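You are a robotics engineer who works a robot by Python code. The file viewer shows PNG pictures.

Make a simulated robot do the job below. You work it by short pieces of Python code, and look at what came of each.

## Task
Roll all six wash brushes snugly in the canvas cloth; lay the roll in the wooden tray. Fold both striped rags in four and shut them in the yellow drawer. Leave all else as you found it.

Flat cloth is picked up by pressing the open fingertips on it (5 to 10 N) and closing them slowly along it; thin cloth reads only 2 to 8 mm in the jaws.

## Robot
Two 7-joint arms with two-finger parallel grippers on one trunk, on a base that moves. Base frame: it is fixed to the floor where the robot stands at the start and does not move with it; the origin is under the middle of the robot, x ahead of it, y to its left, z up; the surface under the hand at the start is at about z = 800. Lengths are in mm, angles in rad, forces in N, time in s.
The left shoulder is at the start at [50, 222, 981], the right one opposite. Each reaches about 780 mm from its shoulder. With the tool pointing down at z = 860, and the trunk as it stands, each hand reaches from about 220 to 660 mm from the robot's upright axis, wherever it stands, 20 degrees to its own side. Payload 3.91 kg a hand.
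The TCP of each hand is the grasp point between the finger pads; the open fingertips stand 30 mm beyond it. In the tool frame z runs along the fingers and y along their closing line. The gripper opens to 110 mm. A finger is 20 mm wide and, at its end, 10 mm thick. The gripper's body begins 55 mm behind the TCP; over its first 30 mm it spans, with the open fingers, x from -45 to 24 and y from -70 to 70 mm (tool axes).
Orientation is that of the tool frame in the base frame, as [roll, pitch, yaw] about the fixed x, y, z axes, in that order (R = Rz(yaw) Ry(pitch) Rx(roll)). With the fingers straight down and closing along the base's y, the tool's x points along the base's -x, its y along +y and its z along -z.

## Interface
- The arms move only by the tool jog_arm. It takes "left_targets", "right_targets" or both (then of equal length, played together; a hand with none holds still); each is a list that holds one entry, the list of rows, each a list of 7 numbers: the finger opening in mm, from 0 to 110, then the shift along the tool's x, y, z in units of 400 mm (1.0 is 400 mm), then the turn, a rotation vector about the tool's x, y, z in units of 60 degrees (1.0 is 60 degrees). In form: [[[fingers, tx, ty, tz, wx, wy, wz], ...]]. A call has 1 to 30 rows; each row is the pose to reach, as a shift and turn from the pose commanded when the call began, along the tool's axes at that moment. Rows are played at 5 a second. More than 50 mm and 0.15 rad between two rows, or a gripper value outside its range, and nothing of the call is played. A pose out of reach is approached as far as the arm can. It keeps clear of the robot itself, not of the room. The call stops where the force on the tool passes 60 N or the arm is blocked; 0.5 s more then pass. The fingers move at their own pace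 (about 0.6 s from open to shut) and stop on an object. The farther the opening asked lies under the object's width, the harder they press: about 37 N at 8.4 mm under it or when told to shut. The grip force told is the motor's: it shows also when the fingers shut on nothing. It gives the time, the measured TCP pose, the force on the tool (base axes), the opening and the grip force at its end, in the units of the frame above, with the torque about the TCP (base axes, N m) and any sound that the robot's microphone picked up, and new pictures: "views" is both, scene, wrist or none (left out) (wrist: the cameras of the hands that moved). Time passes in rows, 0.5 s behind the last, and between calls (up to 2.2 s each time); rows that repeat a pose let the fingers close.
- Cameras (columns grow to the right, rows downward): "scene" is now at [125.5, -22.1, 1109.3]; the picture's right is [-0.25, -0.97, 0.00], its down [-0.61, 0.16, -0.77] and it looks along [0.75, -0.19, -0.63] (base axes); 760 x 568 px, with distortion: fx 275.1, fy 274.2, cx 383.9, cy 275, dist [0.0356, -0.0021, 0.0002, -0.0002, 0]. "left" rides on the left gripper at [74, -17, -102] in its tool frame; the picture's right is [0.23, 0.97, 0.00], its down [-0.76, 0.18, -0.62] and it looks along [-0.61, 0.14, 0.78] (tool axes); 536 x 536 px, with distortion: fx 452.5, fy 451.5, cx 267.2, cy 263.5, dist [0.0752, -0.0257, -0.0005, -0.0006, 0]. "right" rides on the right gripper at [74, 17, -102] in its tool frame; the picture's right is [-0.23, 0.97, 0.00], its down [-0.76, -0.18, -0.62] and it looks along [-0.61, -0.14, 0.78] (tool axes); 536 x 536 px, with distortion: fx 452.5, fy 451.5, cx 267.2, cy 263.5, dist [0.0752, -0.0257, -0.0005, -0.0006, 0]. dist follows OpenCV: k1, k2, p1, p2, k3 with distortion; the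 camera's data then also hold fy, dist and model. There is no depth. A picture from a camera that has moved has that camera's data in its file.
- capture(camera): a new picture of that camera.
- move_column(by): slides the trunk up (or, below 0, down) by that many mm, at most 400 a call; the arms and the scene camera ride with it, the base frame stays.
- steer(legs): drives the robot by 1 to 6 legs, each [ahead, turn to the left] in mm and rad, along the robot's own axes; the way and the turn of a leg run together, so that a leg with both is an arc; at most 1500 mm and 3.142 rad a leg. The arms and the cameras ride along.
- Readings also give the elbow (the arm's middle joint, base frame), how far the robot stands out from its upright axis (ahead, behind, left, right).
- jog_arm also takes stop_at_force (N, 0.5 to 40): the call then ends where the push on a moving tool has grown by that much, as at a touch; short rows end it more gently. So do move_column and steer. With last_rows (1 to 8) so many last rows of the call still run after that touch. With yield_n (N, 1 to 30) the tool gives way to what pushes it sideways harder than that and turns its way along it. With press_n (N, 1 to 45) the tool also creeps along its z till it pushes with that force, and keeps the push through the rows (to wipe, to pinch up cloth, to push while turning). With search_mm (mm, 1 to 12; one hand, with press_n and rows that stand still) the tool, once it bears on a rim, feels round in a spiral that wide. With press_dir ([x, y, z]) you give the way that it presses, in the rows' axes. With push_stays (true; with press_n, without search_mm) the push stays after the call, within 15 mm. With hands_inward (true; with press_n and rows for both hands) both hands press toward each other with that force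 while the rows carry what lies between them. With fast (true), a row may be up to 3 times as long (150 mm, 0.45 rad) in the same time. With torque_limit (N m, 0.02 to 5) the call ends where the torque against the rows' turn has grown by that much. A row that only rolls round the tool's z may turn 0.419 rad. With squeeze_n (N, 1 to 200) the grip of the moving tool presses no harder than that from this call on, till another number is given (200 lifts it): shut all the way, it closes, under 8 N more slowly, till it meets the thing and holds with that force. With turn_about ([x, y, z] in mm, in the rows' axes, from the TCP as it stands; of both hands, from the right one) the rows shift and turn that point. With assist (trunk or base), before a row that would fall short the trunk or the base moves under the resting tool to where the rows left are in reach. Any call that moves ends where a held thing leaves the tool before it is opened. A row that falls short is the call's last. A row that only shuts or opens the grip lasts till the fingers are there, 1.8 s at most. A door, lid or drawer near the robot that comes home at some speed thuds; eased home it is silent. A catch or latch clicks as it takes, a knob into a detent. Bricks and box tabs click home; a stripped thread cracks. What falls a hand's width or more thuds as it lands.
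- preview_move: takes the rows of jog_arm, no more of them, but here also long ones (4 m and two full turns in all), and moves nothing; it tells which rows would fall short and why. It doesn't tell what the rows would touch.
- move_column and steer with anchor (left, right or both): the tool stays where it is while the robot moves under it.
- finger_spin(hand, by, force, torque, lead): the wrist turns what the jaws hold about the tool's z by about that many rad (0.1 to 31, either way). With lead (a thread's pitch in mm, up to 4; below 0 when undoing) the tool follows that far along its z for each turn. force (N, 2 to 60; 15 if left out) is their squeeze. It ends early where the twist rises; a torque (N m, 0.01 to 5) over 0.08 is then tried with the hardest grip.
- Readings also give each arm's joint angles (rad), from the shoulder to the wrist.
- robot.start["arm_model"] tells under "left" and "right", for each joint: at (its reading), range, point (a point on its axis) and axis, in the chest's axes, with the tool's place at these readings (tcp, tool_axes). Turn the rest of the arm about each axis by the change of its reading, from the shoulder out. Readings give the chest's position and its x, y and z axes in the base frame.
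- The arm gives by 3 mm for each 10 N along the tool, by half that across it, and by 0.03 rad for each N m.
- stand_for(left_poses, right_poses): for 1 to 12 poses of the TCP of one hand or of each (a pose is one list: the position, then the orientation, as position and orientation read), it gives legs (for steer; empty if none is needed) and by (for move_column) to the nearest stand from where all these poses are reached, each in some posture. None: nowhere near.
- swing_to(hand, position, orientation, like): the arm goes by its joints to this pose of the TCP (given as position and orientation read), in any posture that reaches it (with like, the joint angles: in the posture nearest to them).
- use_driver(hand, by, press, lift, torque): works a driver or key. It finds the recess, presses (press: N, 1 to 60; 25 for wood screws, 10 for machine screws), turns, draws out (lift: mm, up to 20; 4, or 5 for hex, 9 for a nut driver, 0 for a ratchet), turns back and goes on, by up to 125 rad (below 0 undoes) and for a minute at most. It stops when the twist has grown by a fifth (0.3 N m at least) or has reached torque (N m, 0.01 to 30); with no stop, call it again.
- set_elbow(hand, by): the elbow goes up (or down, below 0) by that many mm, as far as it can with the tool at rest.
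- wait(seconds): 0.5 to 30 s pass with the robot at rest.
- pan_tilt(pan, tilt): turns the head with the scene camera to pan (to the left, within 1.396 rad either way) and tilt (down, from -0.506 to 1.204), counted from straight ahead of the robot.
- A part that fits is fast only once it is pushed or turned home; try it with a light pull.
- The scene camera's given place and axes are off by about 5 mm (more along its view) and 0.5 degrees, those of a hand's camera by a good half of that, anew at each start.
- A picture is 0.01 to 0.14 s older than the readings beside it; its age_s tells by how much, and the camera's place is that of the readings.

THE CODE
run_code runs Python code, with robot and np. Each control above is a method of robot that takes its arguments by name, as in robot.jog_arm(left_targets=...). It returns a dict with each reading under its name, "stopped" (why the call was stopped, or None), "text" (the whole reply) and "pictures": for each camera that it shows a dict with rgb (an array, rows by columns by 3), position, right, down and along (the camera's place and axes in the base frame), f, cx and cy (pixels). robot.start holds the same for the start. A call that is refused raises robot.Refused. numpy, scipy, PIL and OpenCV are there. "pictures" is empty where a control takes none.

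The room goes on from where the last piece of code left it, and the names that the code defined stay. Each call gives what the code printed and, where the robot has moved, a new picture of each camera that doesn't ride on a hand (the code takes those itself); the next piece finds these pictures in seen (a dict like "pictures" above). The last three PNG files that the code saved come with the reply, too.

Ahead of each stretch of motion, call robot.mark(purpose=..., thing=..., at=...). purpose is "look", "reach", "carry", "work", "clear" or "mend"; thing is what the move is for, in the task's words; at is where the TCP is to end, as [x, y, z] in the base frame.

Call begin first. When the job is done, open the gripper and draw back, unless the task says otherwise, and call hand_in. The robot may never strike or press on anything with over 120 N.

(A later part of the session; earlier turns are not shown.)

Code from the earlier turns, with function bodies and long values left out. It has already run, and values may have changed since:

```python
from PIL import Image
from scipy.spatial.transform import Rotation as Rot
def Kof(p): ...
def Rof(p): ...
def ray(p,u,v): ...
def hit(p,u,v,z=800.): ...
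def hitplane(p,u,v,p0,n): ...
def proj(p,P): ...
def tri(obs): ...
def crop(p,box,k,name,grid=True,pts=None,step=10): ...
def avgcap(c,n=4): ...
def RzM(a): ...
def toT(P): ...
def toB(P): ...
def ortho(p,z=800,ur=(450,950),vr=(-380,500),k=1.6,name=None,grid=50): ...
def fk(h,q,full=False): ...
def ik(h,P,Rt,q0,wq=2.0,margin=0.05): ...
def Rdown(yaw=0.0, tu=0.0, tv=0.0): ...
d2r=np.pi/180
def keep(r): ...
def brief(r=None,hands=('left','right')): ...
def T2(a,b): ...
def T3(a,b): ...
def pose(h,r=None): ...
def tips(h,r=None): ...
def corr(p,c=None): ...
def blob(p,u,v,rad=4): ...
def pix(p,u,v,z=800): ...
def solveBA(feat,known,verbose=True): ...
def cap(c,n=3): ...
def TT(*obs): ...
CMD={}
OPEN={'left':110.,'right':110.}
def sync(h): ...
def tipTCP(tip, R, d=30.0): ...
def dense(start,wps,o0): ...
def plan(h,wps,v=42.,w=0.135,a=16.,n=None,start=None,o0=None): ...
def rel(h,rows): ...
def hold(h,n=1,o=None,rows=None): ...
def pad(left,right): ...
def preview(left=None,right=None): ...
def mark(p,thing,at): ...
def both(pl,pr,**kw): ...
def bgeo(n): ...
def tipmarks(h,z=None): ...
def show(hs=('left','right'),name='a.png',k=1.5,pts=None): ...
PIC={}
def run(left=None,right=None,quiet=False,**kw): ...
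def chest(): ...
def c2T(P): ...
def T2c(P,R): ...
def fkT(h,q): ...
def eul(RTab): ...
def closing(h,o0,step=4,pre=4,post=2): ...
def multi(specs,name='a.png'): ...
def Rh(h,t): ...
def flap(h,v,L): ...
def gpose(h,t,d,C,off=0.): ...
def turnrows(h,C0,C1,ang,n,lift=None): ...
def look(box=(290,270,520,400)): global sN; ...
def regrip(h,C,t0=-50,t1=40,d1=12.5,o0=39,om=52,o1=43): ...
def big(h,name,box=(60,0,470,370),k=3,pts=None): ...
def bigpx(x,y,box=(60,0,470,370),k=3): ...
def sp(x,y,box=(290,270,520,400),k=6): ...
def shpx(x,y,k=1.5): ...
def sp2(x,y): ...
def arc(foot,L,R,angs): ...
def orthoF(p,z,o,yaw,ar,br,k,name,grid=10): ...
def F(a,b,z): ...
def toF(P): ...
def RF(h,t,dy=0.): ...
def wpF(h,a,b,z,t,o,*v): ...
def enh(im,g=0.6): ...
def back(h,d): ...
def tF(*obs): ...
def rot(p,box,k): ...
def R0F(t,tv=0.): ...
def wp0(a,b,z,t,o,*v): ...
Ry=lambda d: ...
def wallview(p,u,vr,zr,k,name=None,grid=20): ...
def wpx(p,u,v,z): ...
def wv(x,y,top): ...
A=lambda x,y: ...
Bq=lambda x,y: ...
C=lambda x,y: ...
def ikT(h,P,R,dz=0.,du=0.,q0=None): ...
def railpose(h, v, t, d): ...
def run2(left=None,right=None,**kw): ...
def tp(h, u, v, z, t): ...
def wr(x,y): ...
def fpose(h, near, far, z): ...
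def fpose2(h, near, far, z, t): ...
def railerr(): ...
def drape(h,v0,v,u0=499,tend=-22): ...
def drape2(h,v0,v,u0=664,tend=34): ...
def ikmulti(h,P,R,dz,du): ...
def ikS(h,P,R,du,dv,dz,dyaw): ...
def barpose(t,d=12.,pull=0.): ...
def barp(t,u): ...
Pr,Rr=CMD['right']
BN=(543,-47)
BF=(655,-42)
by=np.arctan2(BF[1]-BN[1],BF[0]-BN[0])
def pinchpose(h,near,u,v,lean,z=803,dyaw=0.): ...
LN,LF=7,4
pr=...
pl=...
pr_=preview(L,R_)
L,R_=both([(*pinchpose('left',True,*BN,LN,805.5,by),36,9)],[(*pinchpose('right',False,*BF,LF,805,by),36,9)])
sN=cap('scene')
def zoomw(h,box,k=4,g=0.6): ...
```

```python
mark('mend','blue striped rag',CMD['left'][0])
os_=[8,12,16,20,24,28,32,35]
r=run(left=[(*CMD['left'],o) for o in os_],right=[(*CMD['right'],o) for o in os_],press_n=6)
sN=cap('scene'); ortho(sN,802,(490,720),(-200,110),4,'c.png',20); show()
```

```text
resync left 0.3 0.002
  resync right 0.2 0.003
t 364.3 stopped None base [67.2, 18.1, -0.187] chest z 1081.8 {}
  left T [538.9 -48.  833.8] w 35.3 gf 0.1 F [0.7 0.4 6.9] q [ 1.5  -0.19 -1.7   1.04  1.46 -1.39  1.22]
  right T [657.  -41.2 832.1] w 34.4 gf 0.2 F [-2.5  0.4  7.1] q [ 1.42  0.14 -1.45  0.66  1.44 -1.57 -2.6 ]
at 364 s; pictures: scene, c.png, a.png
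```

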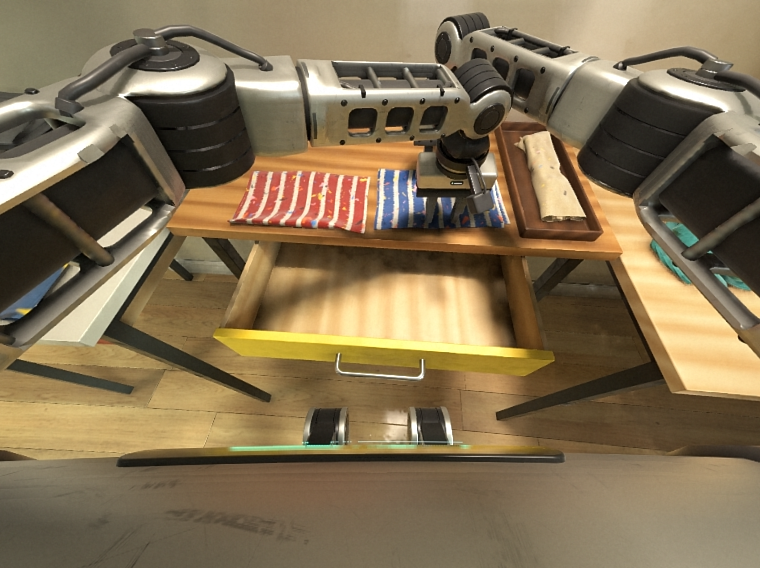

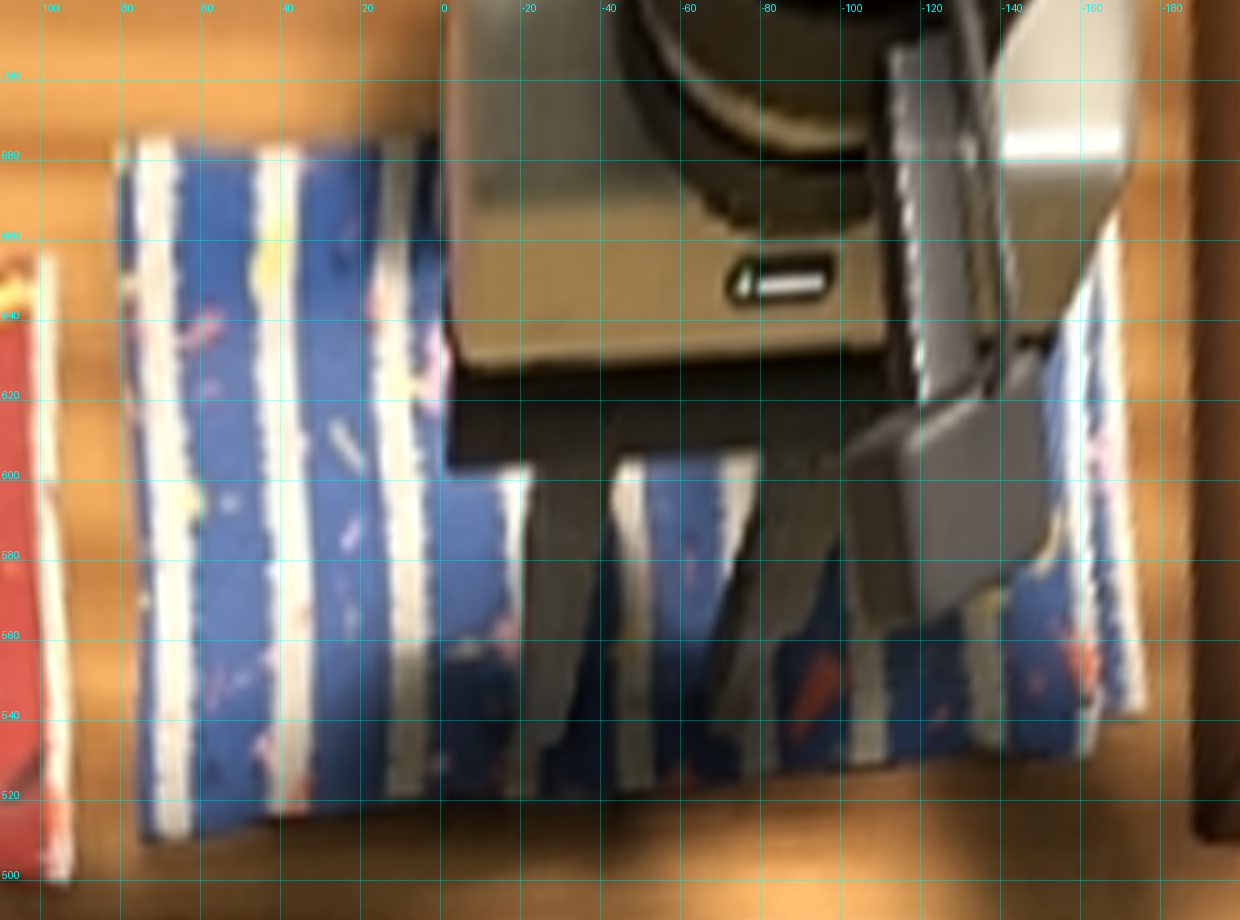

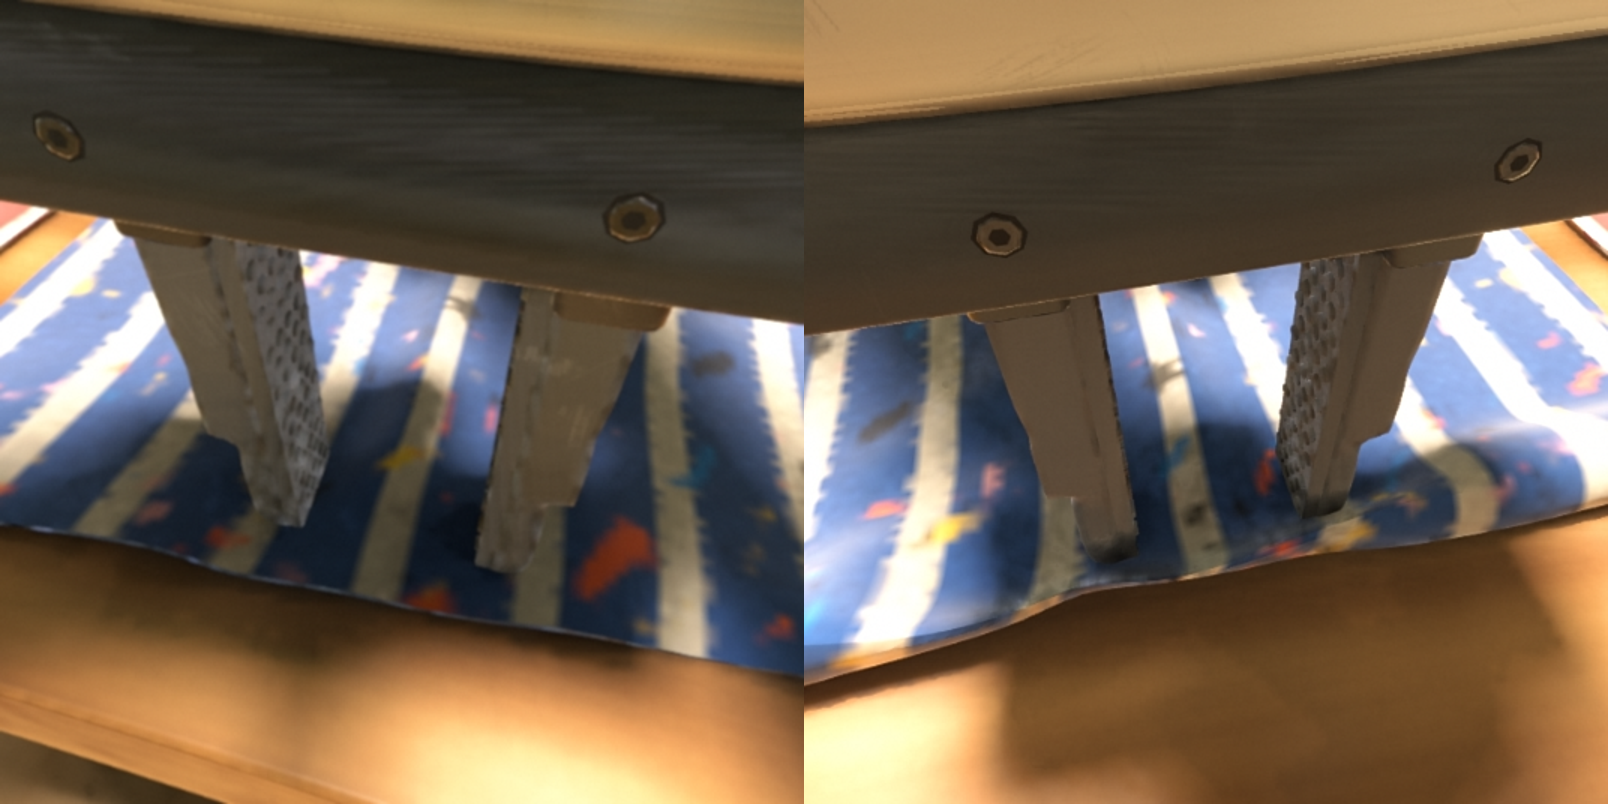

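```python
BN=(552,-46); BF=(655,-41.5)
Pl,Rl=CMD['left']; Pr,Rr=CMD['right']
PL,RL=pinchpose('left',True,*BN,LN,805.5,by); PR,RR=pinchpose('right',False,*BF,LF,805,by)
L=[(Pl+[0,0,6],Rl,35),(Pl+[3,0,11],Rl,45),(PL+[-3,0,9],RL,62),(PL+[0,0,5],RL,62),(PL+[0,0,2],RL,62)]
R_=[(Pr+[0,0,6],Rr,35),(Pr+[0,0,13],Rr,45),(PR+[0,0,10],RR,62),(PR+[0,0,5],RR,62),(PR+[0,0,2],RR,62)]
pr_=preview(L,R_)
mark('reach','blue striped rag',PL)
r=run(left=L,right=R_)
os_=[62]*4+[58,54,50,46,42,38,34,30,26]
r=run(left=[(*CMD['left'],o) for o in os_],right=[(*CMD['right'],o) for o in os_],press_n=9)
sN=cap('scene'); ortho(sN,802,(490,720),(-200,110),4,'c.png',20); show()
```

```text
5 rows: every row is in reach
t 365.7 stopped None base [67.3, 18.1, -0.187] chest z 1081.7 {}
  left T [549.2 -45.6 835. ] w 62.3 gf 0.1 F [2.5 0.6 2.8] q [ 1.5  -0.22 -1.69  0.97  1.46 -1.4   1.18]
  right T [656.5 -42.4 833.5] w 62.3 gf 0.0 F [-1.6 -1.   1.5] q [ 1.42  0.16 -1.44  0.68  1.44 -1.58 -2.6 ]
  resync left 3.7 0.006
  resync right 5.0 0.011
t 368.7 stopped None base [67.3, 18.1, -0.187] chest z 1081.7 {}
  left T [548.9 -45.9 833.6] w 25.7 gf 0.1 F [ 1.8 -0.4  8.5] q [ 1.5  -0.21 -1.69  0.98  1.45 -1.4   1.18]
  right T [656.3 -41.8 832. ] w 25.7 gf 0.5 F [-0.9  0.1  8.5] q [ 1.42  0.16 -1.44  0.69  1.43 -1.57 -2.59]
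at 369 s; pictures: scene, c.png, a.png
```

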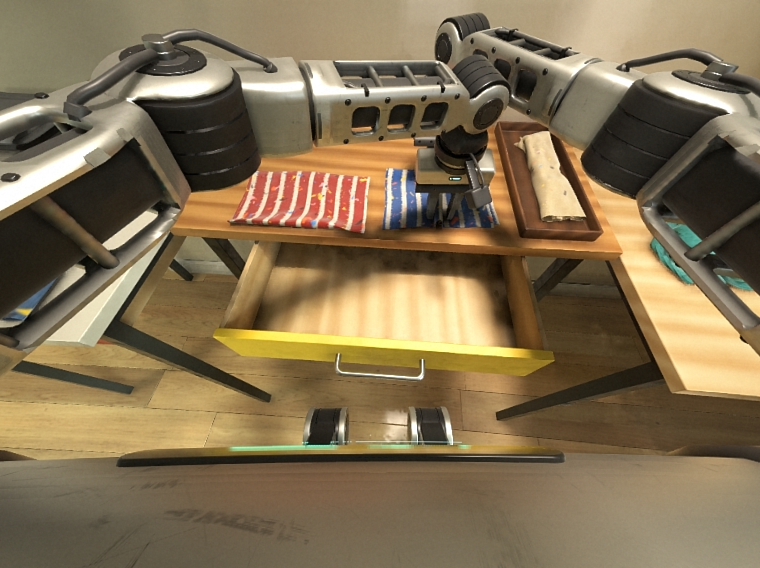

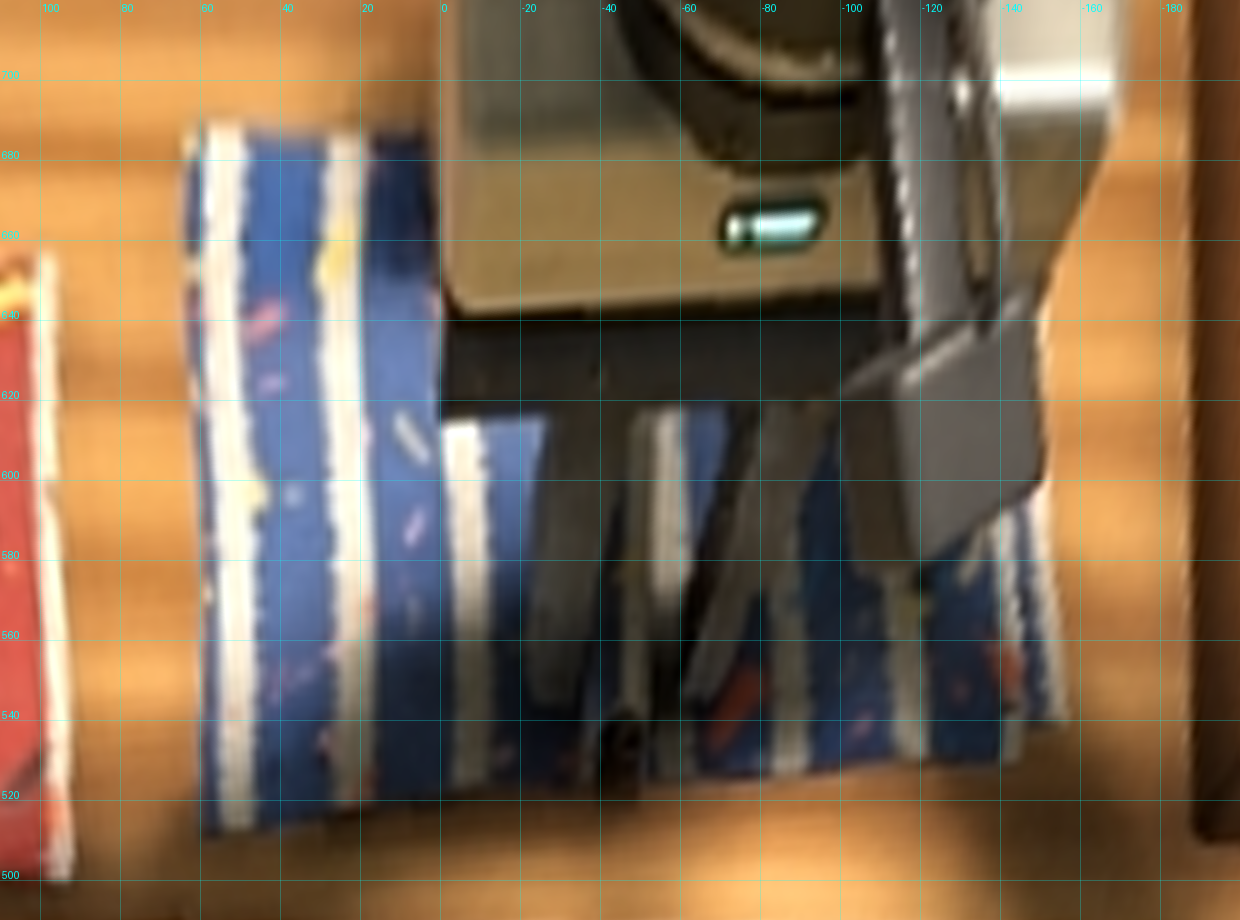

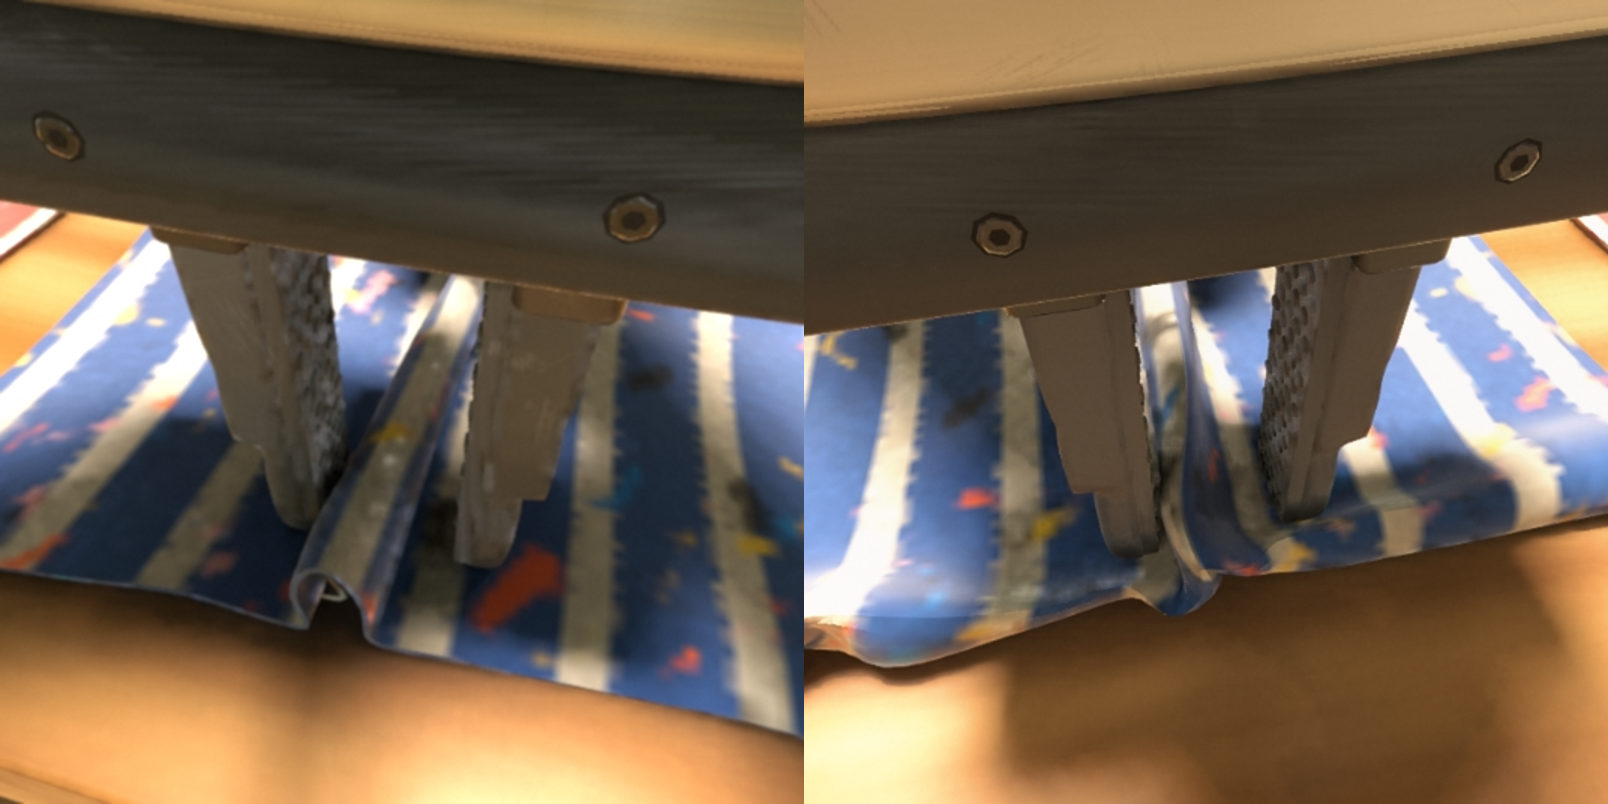

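```python
os_=[22,18,14,10,6,0,0,0]
r=run(left=[(*CMD['left'],o) for o in os_],right=[(*CMD['right'],o) for o in os_],press_n=8,squeeze_n=25)
sN=cap('scene'); ortho(sN,802,(490,720),(-200,110),4,'c.png',20); show()
```

```text
resync left 0.6 0.004
  resync right 0.9 0.015
t 370.9 stopped None base [67.3, 18.1, -0.187] chest z 1081.7 {}
  left T [549.2 -45.3 833.6] w 10.8 gf 21.8 F [1.2 0.5 8.8] q [ 1.49 -0.21 -1.69  0.97  1.45 -1.4   1.18]
  right T [656.6 -41.  832.3] w 3.4 gf 22.6 F [-1.7 -1.1  8.3] q [ 1.42  0.14 -1.44  0.66  1.43 -1.58 -2.6 ]
at 371 s; pictures: scene, c.png, a.png
```

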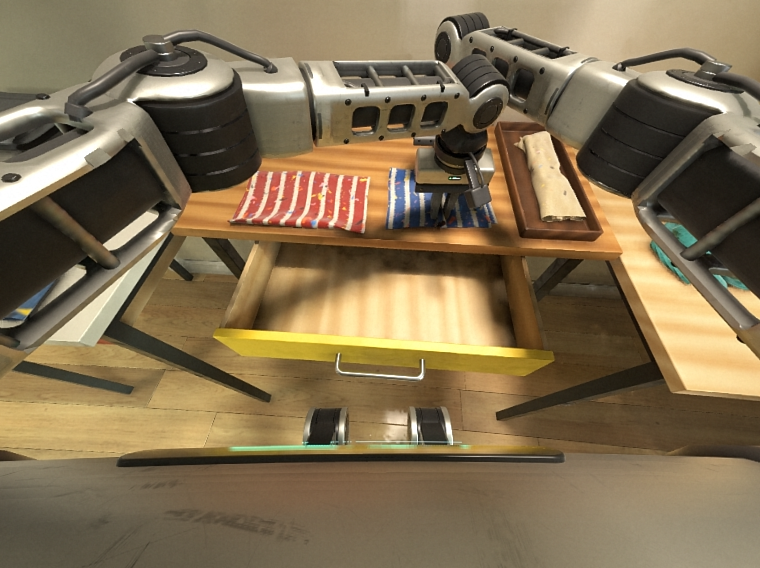

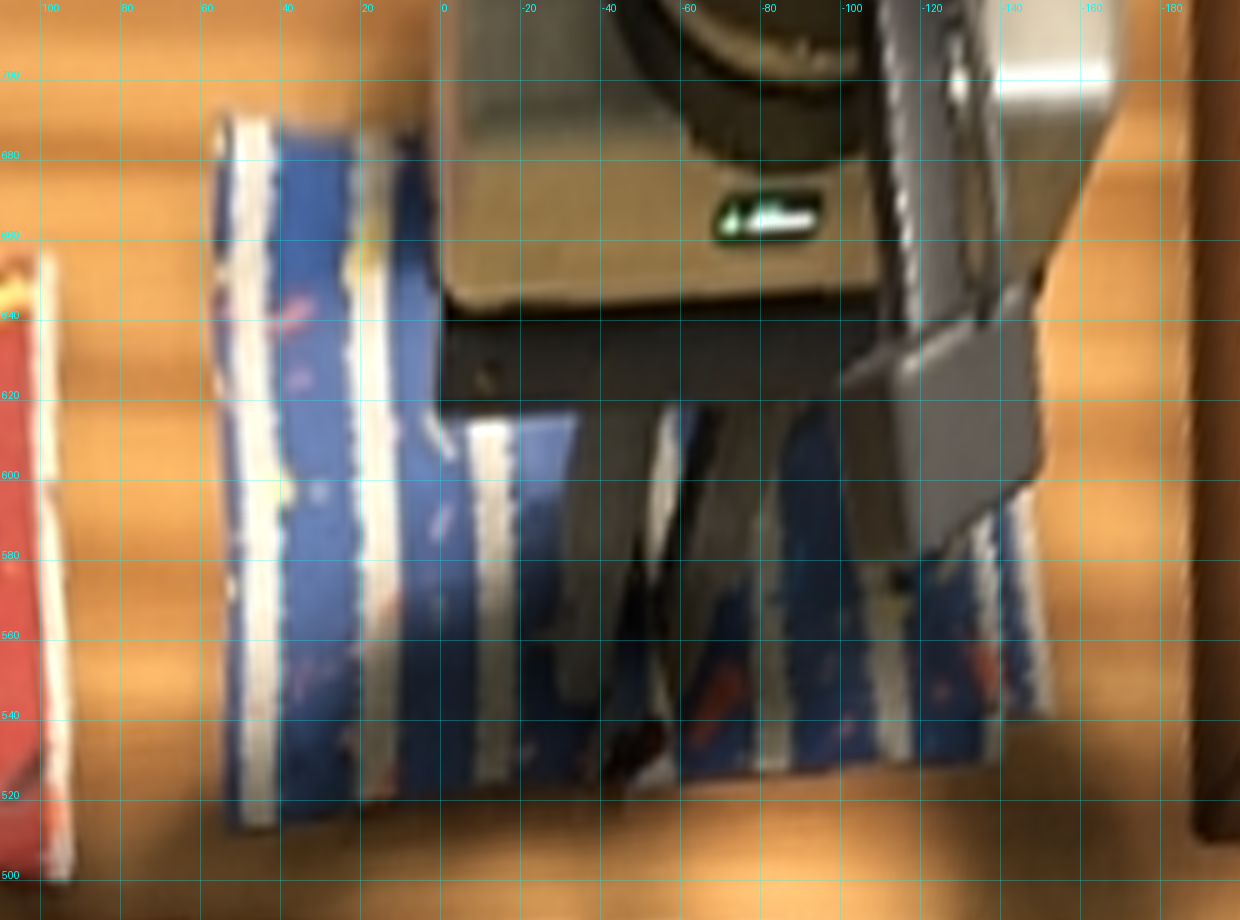

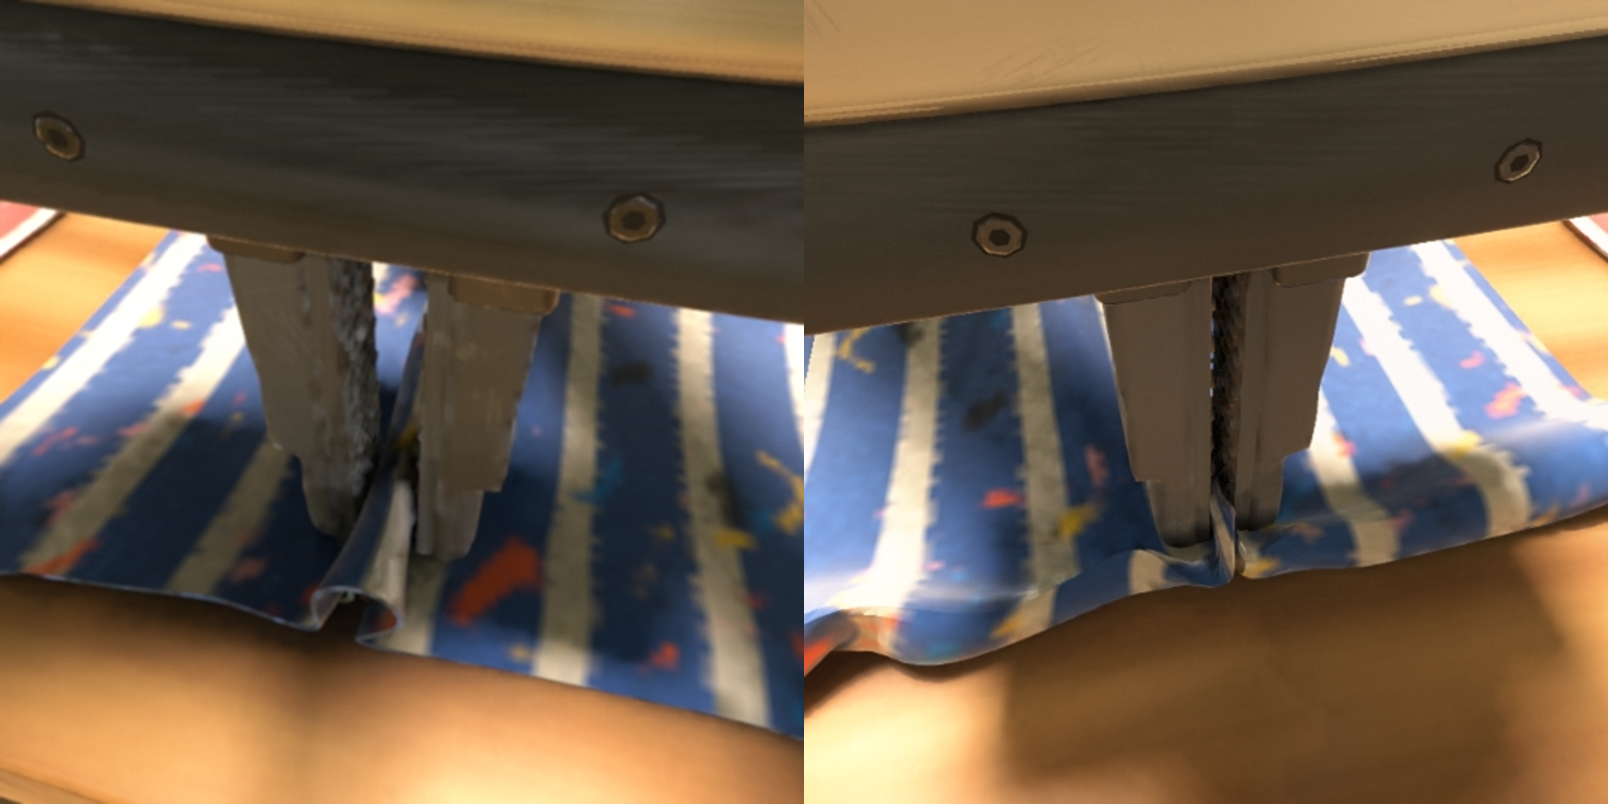

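```python
Pl,Rl=CMD['left']; Pr,Rr=CMD['right']
L,R_=both([(Pl+[0,0,30],Rl,0,10),(Pl+[-12,0,128],Rl,0,20)],[(Pr+[0,0,31],Rr,0,10),(Pr+[-12,0,130],Rr,0,20)])
pr_=preview(L,R_)
if 'every row' in pr_['text']:
    mark('work','blue striped rag',L[-1][0])
    r=run(left=L,right=R_,squeeze_n=200)
show(); sN=cap('scene'); crop(sN,(360,100,540,260),7,'b.png')
```

```text
10 rows: every row is in reach
t 373.3 stopped None base [67.3, 18.1, -0.187] chest z 1081.8 {}
  left T [538.2 -45.8 958.7] w 3.4 gf 36.6 F [ 2.3 -0.4 -1.7] q [ 1.71 -0.18 -1.53  1.04  1.57 -1.61  1.2 ]
  right T [643.6 -41.6 958. ] w 3.1 gf 36.9 F [-2.4 -1.1  0.2] q [ 1.6   0.2  -1.35  0.81  1.47 -1.82 -2.5 ]
at 375 s; pictures: scene, a.png, b.png
```

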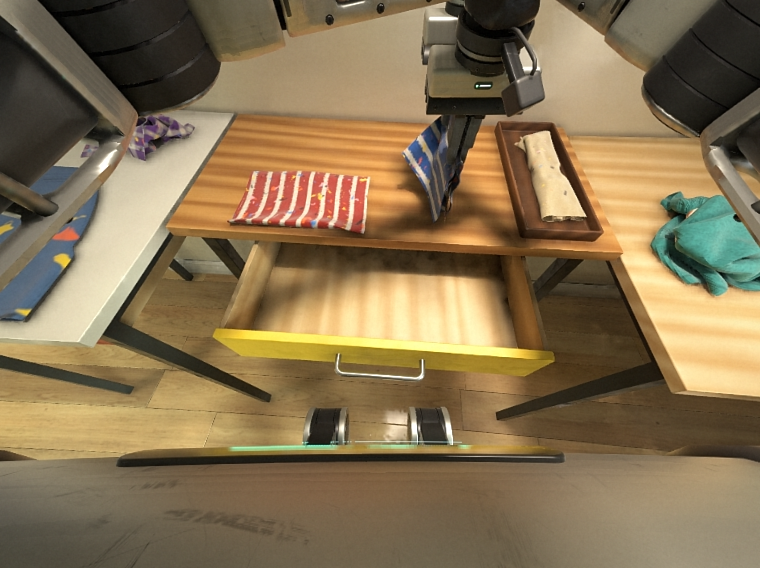

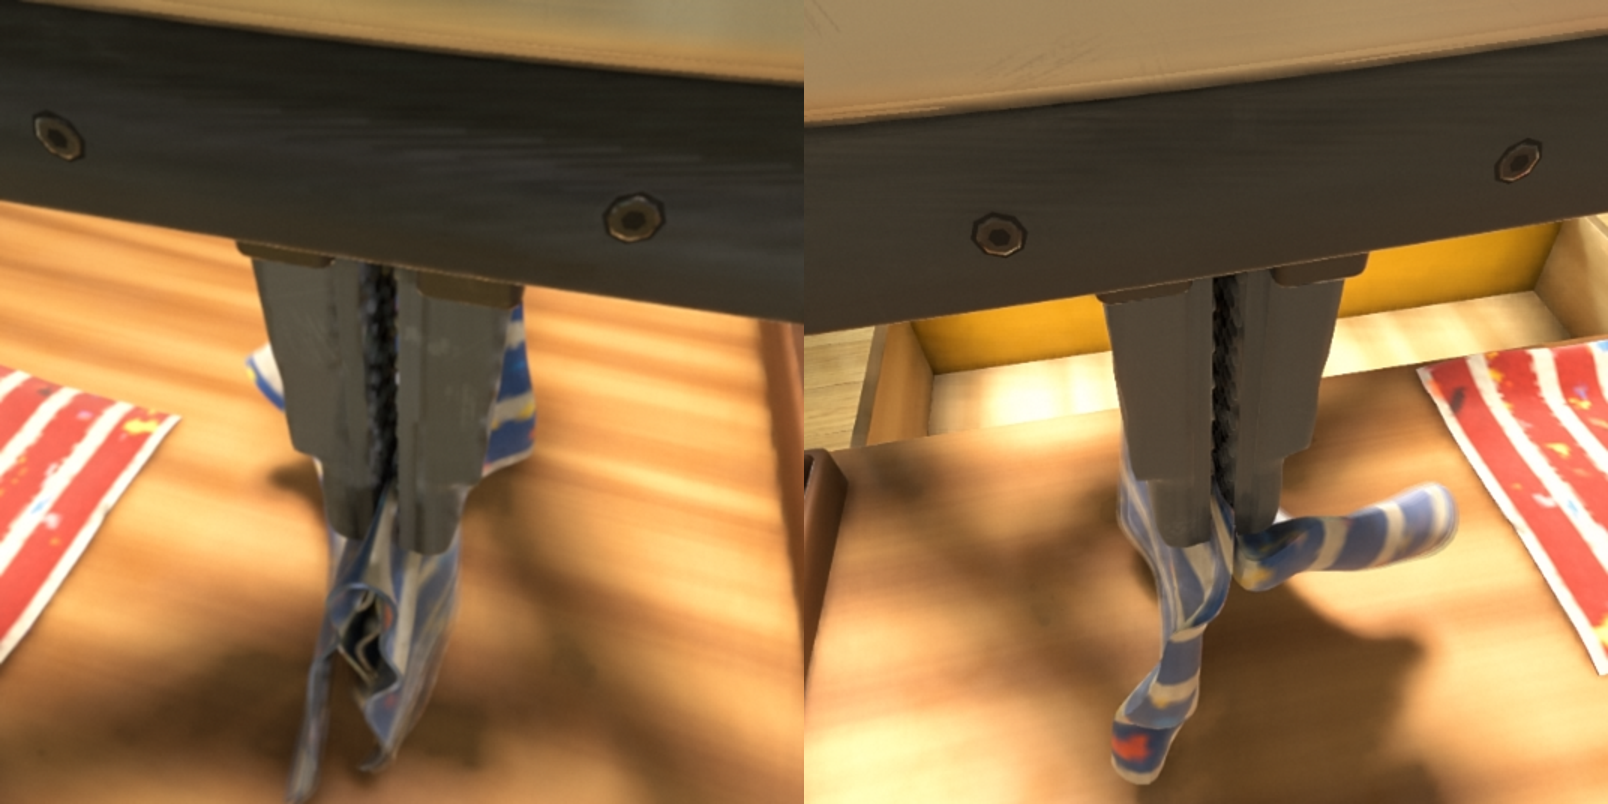

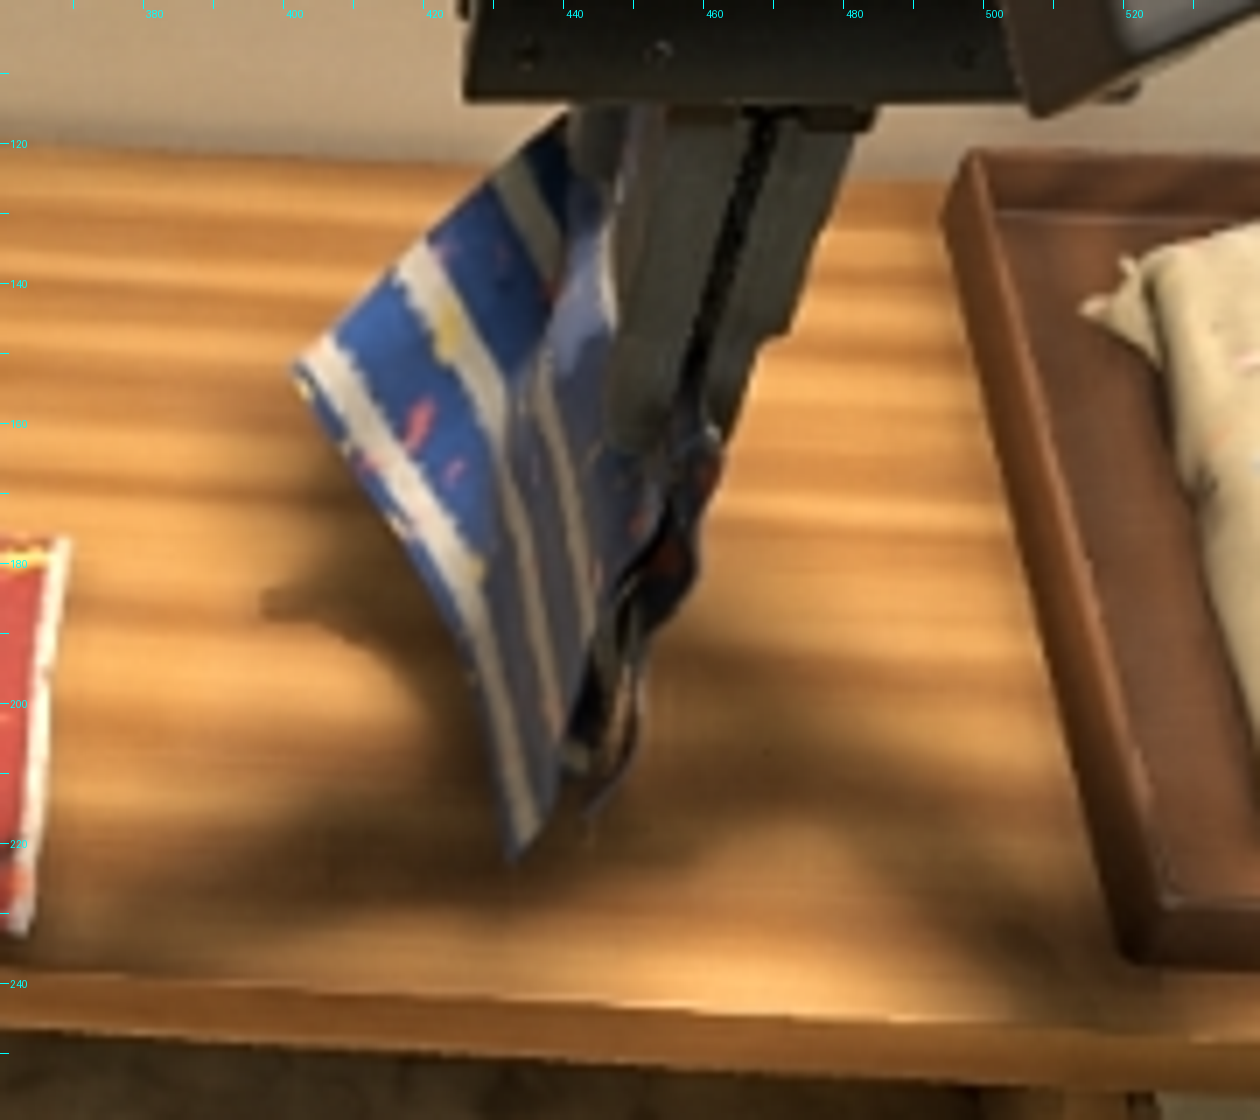

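```python
sync('left'); sync('right')
print('corner',TT((sN,401,153),(PIC['right'],*shpx(1455-804,515))),'hem',TT((sN,433,222),(PIC['left'],*shpx(292,803))))
pR=PIC['right']
print('floor corner',[toT(hit(pR,*shpx(934-804,375),z)).round(1) for z in (670,680,690)],[toT(hit(pR,*shpx(1535-804,291),z)).round(1) for z in (670,680,690)])
def pairframe():
    t={h:CMD[h][0]+CMD[h][1][:,2]*30 for h in ('left','right')}
    M=(t['left']+t['right'])/2; d=t['left']-t['right']; a=np.arctan2(d[1],d[0])-np.pi/2; a=(a+np.pi)%(2*np.pi)-np.pi
    Z=RzM(-a); return M,a,{h:(Z@(CMD[h][0]-M),Z@CMD[h][1]) for h in t}
M0,a0,PF=pairframe(); print(M0,a0,{h:PF[h][0].round(1) for h in PF})
def pair(h,u,v,z,a=0.,t=0.):
    Z=RzM(a)@Rot.from_rotvec([0,-t*d2r,0]).as_matrix(); return np.array([u,v,z])+Z@PF[h][0],Z@PF[h][1]
def carry(h,v):
    w=[(M0[0]+(425-M0[0])*f,M0[1]+(v-M0[1])*f,M0[2]+12*np.sin(np.pi*min(f*1.3,1)*0.8),a0*(1-f),0) for f in (0.2,0.4,0.6,0.8)]
    return [(*pair(h,*x),0,22) for x in w]+[(*pair(h,422,v,915,0,0),0,22),(*pair(h,420,v,835,0,4),0,22),(*pair(h,440,v,805,0,10),0,14),(*pair(h,460,v,797,0,14),0,12)]
L,R_=both(carry('left',-55),carry('right',-55),w=0.11)
print([int(np.linalg.norm(a[0]-b[0])) for a,b in zip(L,R_)]); pr_=preview(L,R_)
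```

```text
corner (array([626.9,  33.8, 879.2]), array([0.5, 0.5])) hem (array([506.4, -28.4, 833.1]), array([0.4, 0.4]))
floor corner [array([ 301.7, -205.7,  670. ]), array([ 312.7, -201.8,  680. ]), array([ 323.8, -197.9,  690. ])] [array([301.9, 310.2, 670. ]), array([313. , 300.7, 680. ]), array([324. , 291.1, 690. ])]
[591.71403773 -43.67682787 928.49834206] 1.6080685376550692 {'left': array([-0.1, 53.5, 30.2]), 'right': array([  0.1, -52. ,  29.5])}
[105, 105, 105, 105, 105, 105, 105, 105, 105, 105, 105, 105, 105, 105, 105, 105, 105, 105, 105, 105, 105, 105, 105, 104, 104, 104, 104, 105, 105, 105, 105, 105, 105, 105, 105, 105, 105, 105]
38 rows: every row is in reach
at 375 s; pictures: scene
```

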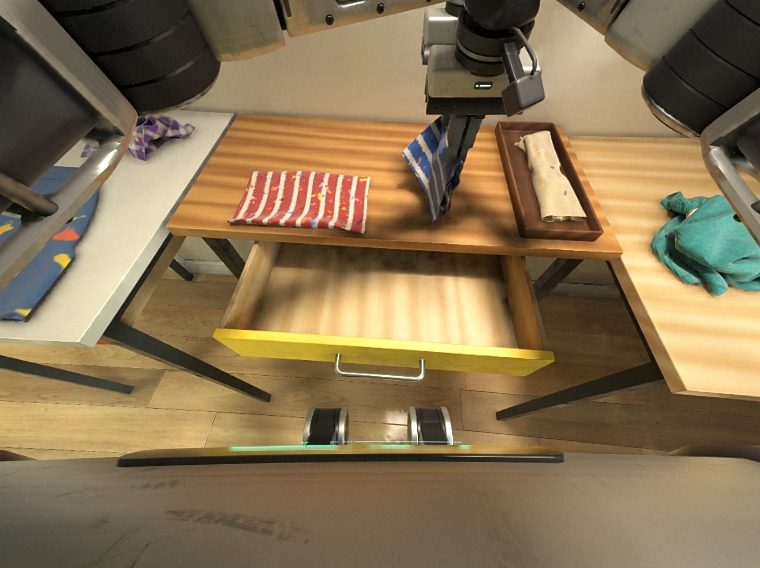

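```python
def carry(h,v):
    w=[(M0[0]+(402-M0[0])*f,M0[1]+(v-M0[1])*f,M0[2]+12*np.sin(np.pi*min(f*1.3,1)*0.8),a0*(1-f),0) for f in (0.2,0.4,0.6,0.8)]
    return [(*pair(h,*x),0,34) for x in w]+[(*pair(h,400,v,912,0,0),0,28),(*pair(h,400,v,828,0,2),0,24),(*pair(h,425,v,803,0,8),0,16),(*pair(h,458,v,796,0,14),0,14)]
L,R_=both(carry('left',-55),carry('right',-55))
pr_=preview(L,R_)
if 'every row' in pr_['text']:
    mark('carry','blue striped rag',L[-1][0])
    r=run(left=L,right=R_)
show(); sN=cap('scene'); crop(sN,(350,200,560,380),6,'b.png')
```

```text
25 rows: every row is in reach
t 380.7 stopped None base [67.3, 18.1, -0.187] chest z 1084.8 {}
  left T [450.9  -1.2 825.2] w 3.4 gf 37.2 F [ 0.5 -0.1  0.2] q [ 1.45  0.14 -1.7   1.77  1.18 -1.34  0.04]
  right T [ 451.7 -106.5  823.8] w 3.1 gf 37.3 F [-1.2  0.4  0.4] q [ 1.28  0.94 -1.54  2.21  1.1  -1.39 -0.21]
at 381 s; pictures: scene, a.png, b.png
```

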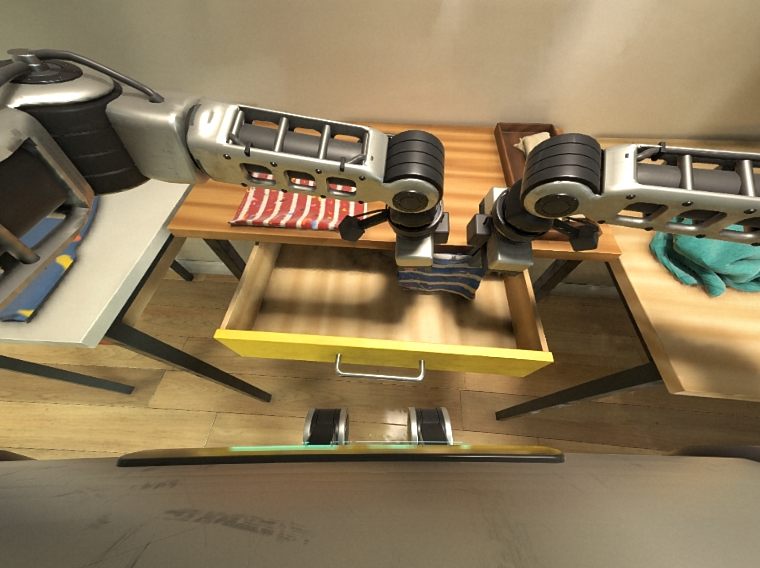

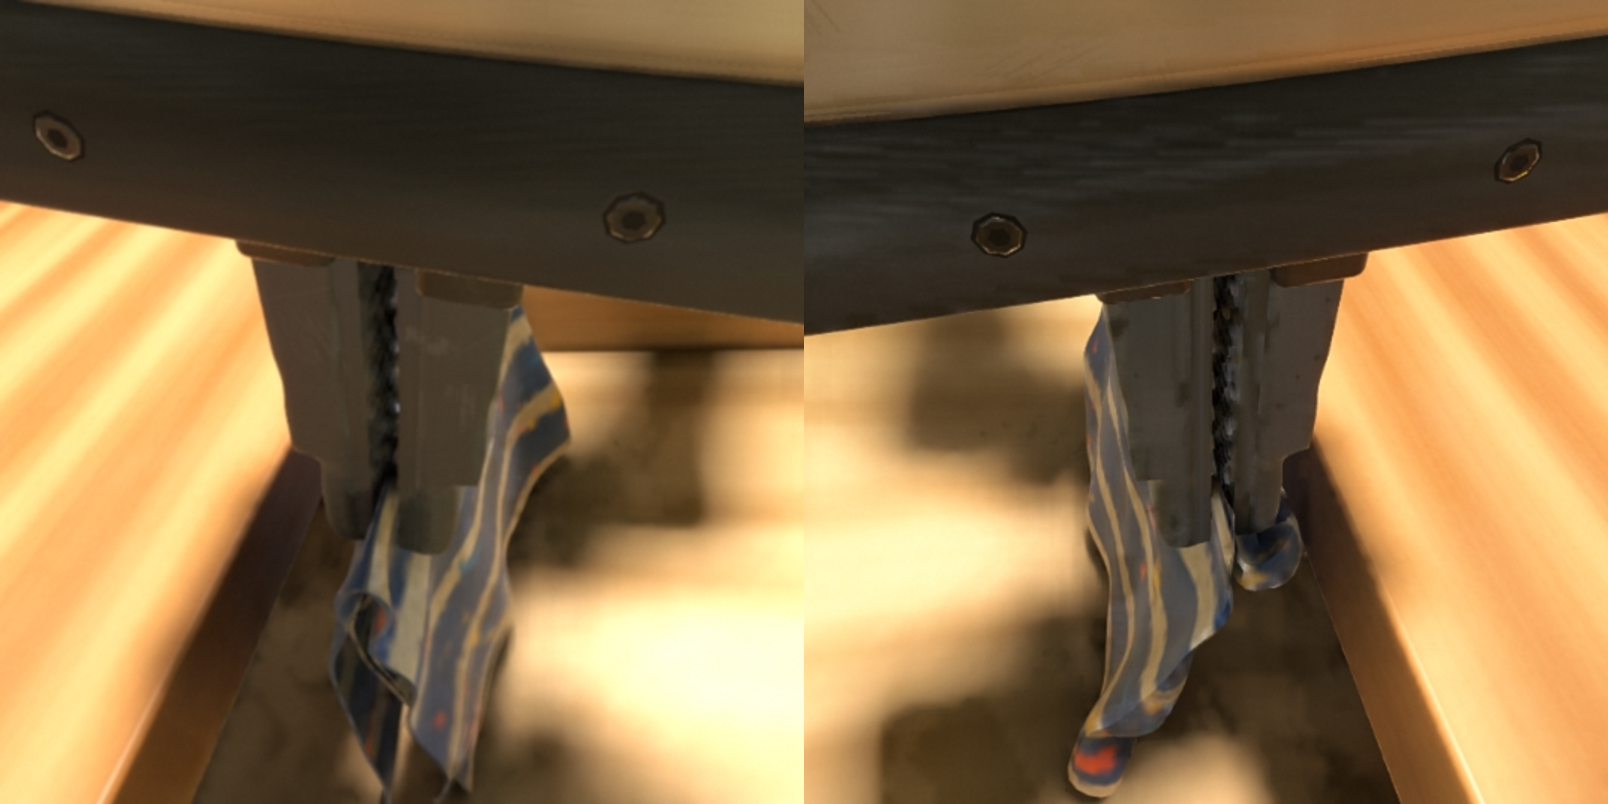

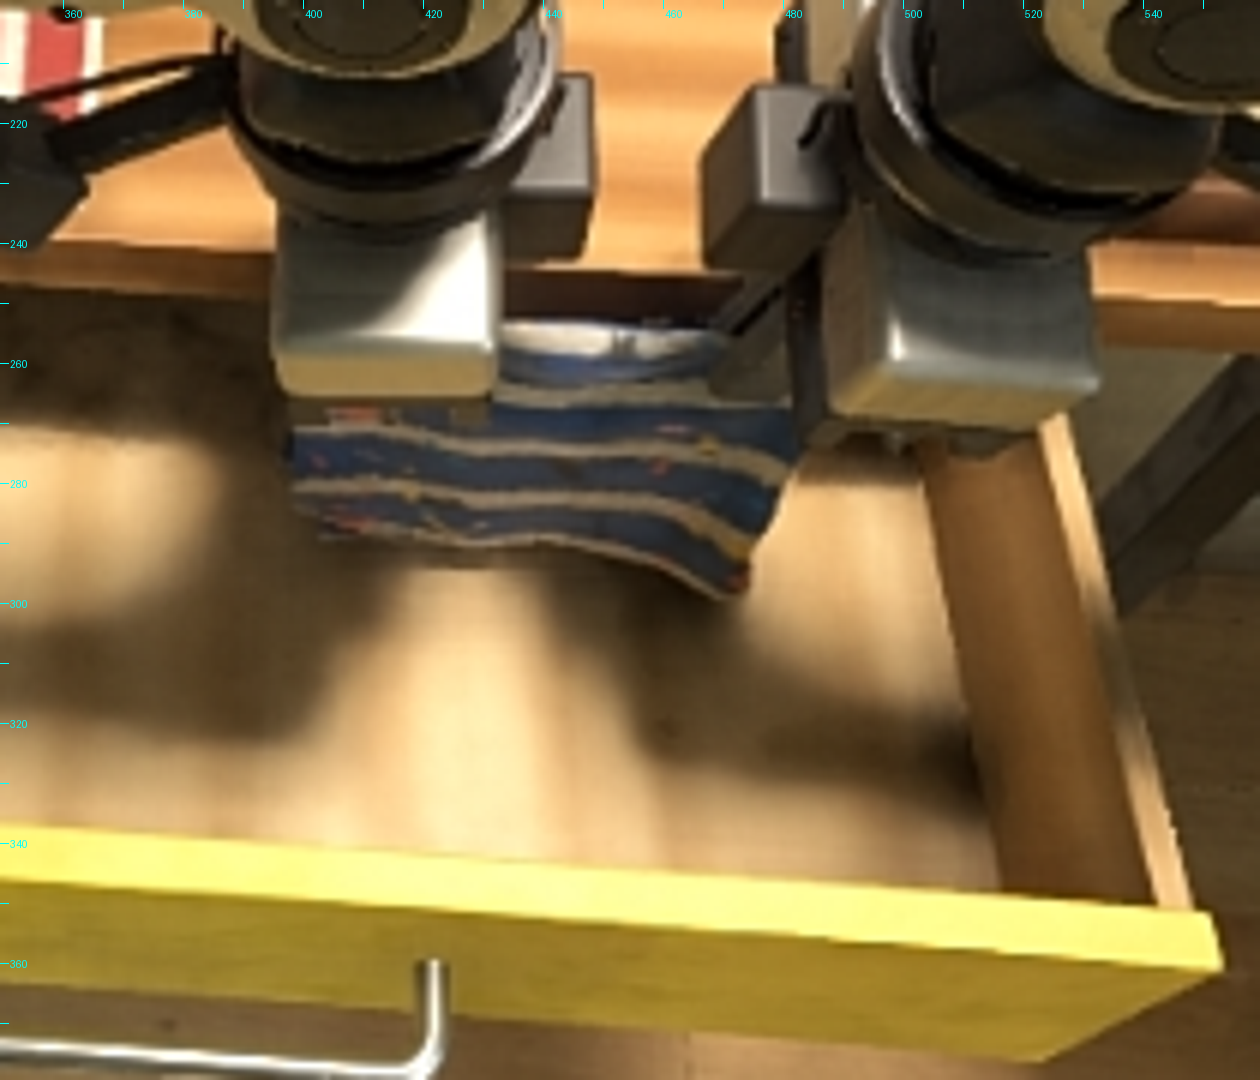

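```python
print('near tube corner',TT((sN,472,299),(PIC['right'],*shpx(1092-804,795))),TT((sN,472,299),(PIC['left'],*shpx(570,442))))
print('near hem corner',TT((sN,402,289),(PIC['left'],*shpx(468,790))))
def lay(h,v):
    W=[(466,786,24,10),(468,772,32,8),(452,762,32,10),(425,745,27,12),(398,724,18,12),(378,708,9,10),(368,703,6,6)]
    return [(*pair(h,u,v,z,0,t),0,s) for u,z,t,s in W]
L,R_=both(lay('left',-55),lay('right',-55),v=20,w=0.135)
pr_=preview(L,R_)
def clear_panel(rows,open_=False):
    out=[]
    for P,R,o in rows:
        # lowest clearance of the housing (x -45..24, y +-70, z -55..-85) and fingers against the drawer front and the table edge
        pts=np.array([[x,y,z] for x in (-45,0,24) for y in np.linspace(-70,70,15) for z in (-55,-70,-85)]+[[x,s*(o/2+2+w),z] for x in (-10,10) for s in (-1,1) for z,w in ((30,10),(15,11),(5,17),(-15,20),(-35,24),(-55,26))],float)
        W=P+pts@R.T
        def dist(u0,u1,z0,z1): return np.min(np.hypot(np.maximum(np.maximum(u0-W[:,0],W[:,0]-u1),0),np.maximum(np.maximum(z0-W[:,2],W[:,2]-z1),0)))
        out.append((int(dist(299,313,668,774)),int(dist(486,900,775,801)),int(W[:,2].min()-680)))
    return out
print(clear_panel(L)); print(clear_panel(R_))
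```

```text
near tube corner (array([ 440.4, -128.6,  689.1]), array([0.2, 0.2])) (array([ 435.6, -125.8,  694.6]), array([1.6, 1.6]))
near hem corner (array([455.7,  12.9, 685.6]), array([0.7, 0.7]))
17 rows: every row is in reach
[(94, 13, 108), (86, 10, 104), (78, 8, 99), (71, 7, 94), (64, 7, 89), (57, 9, 82), (47, 18, 77), (37, 28, 72), (27, 40, 66), (18, 53, 59), (10, 57, 52), (7, 54, 45), (5, 51, 37), (4, 50, 31), (4, 51, 26), (4, 54, 23), (4, 57, 20)]
[(96, 12, 108), (88, 9, 104), (79, 8, 99), (72, 7, 94), (65, 6, 89), (57, 9, 82), (47, 18, 77), (37, 28, 72), (28, 40, 66), (19, 53, 59), (12, 57, 52), (8, 53, 44), (7, 51, 37), (5, 49, 31), (5, 50, 25), (5, 53, 22), (5, 56, 20)]
at 381 s; pictures: scene
```

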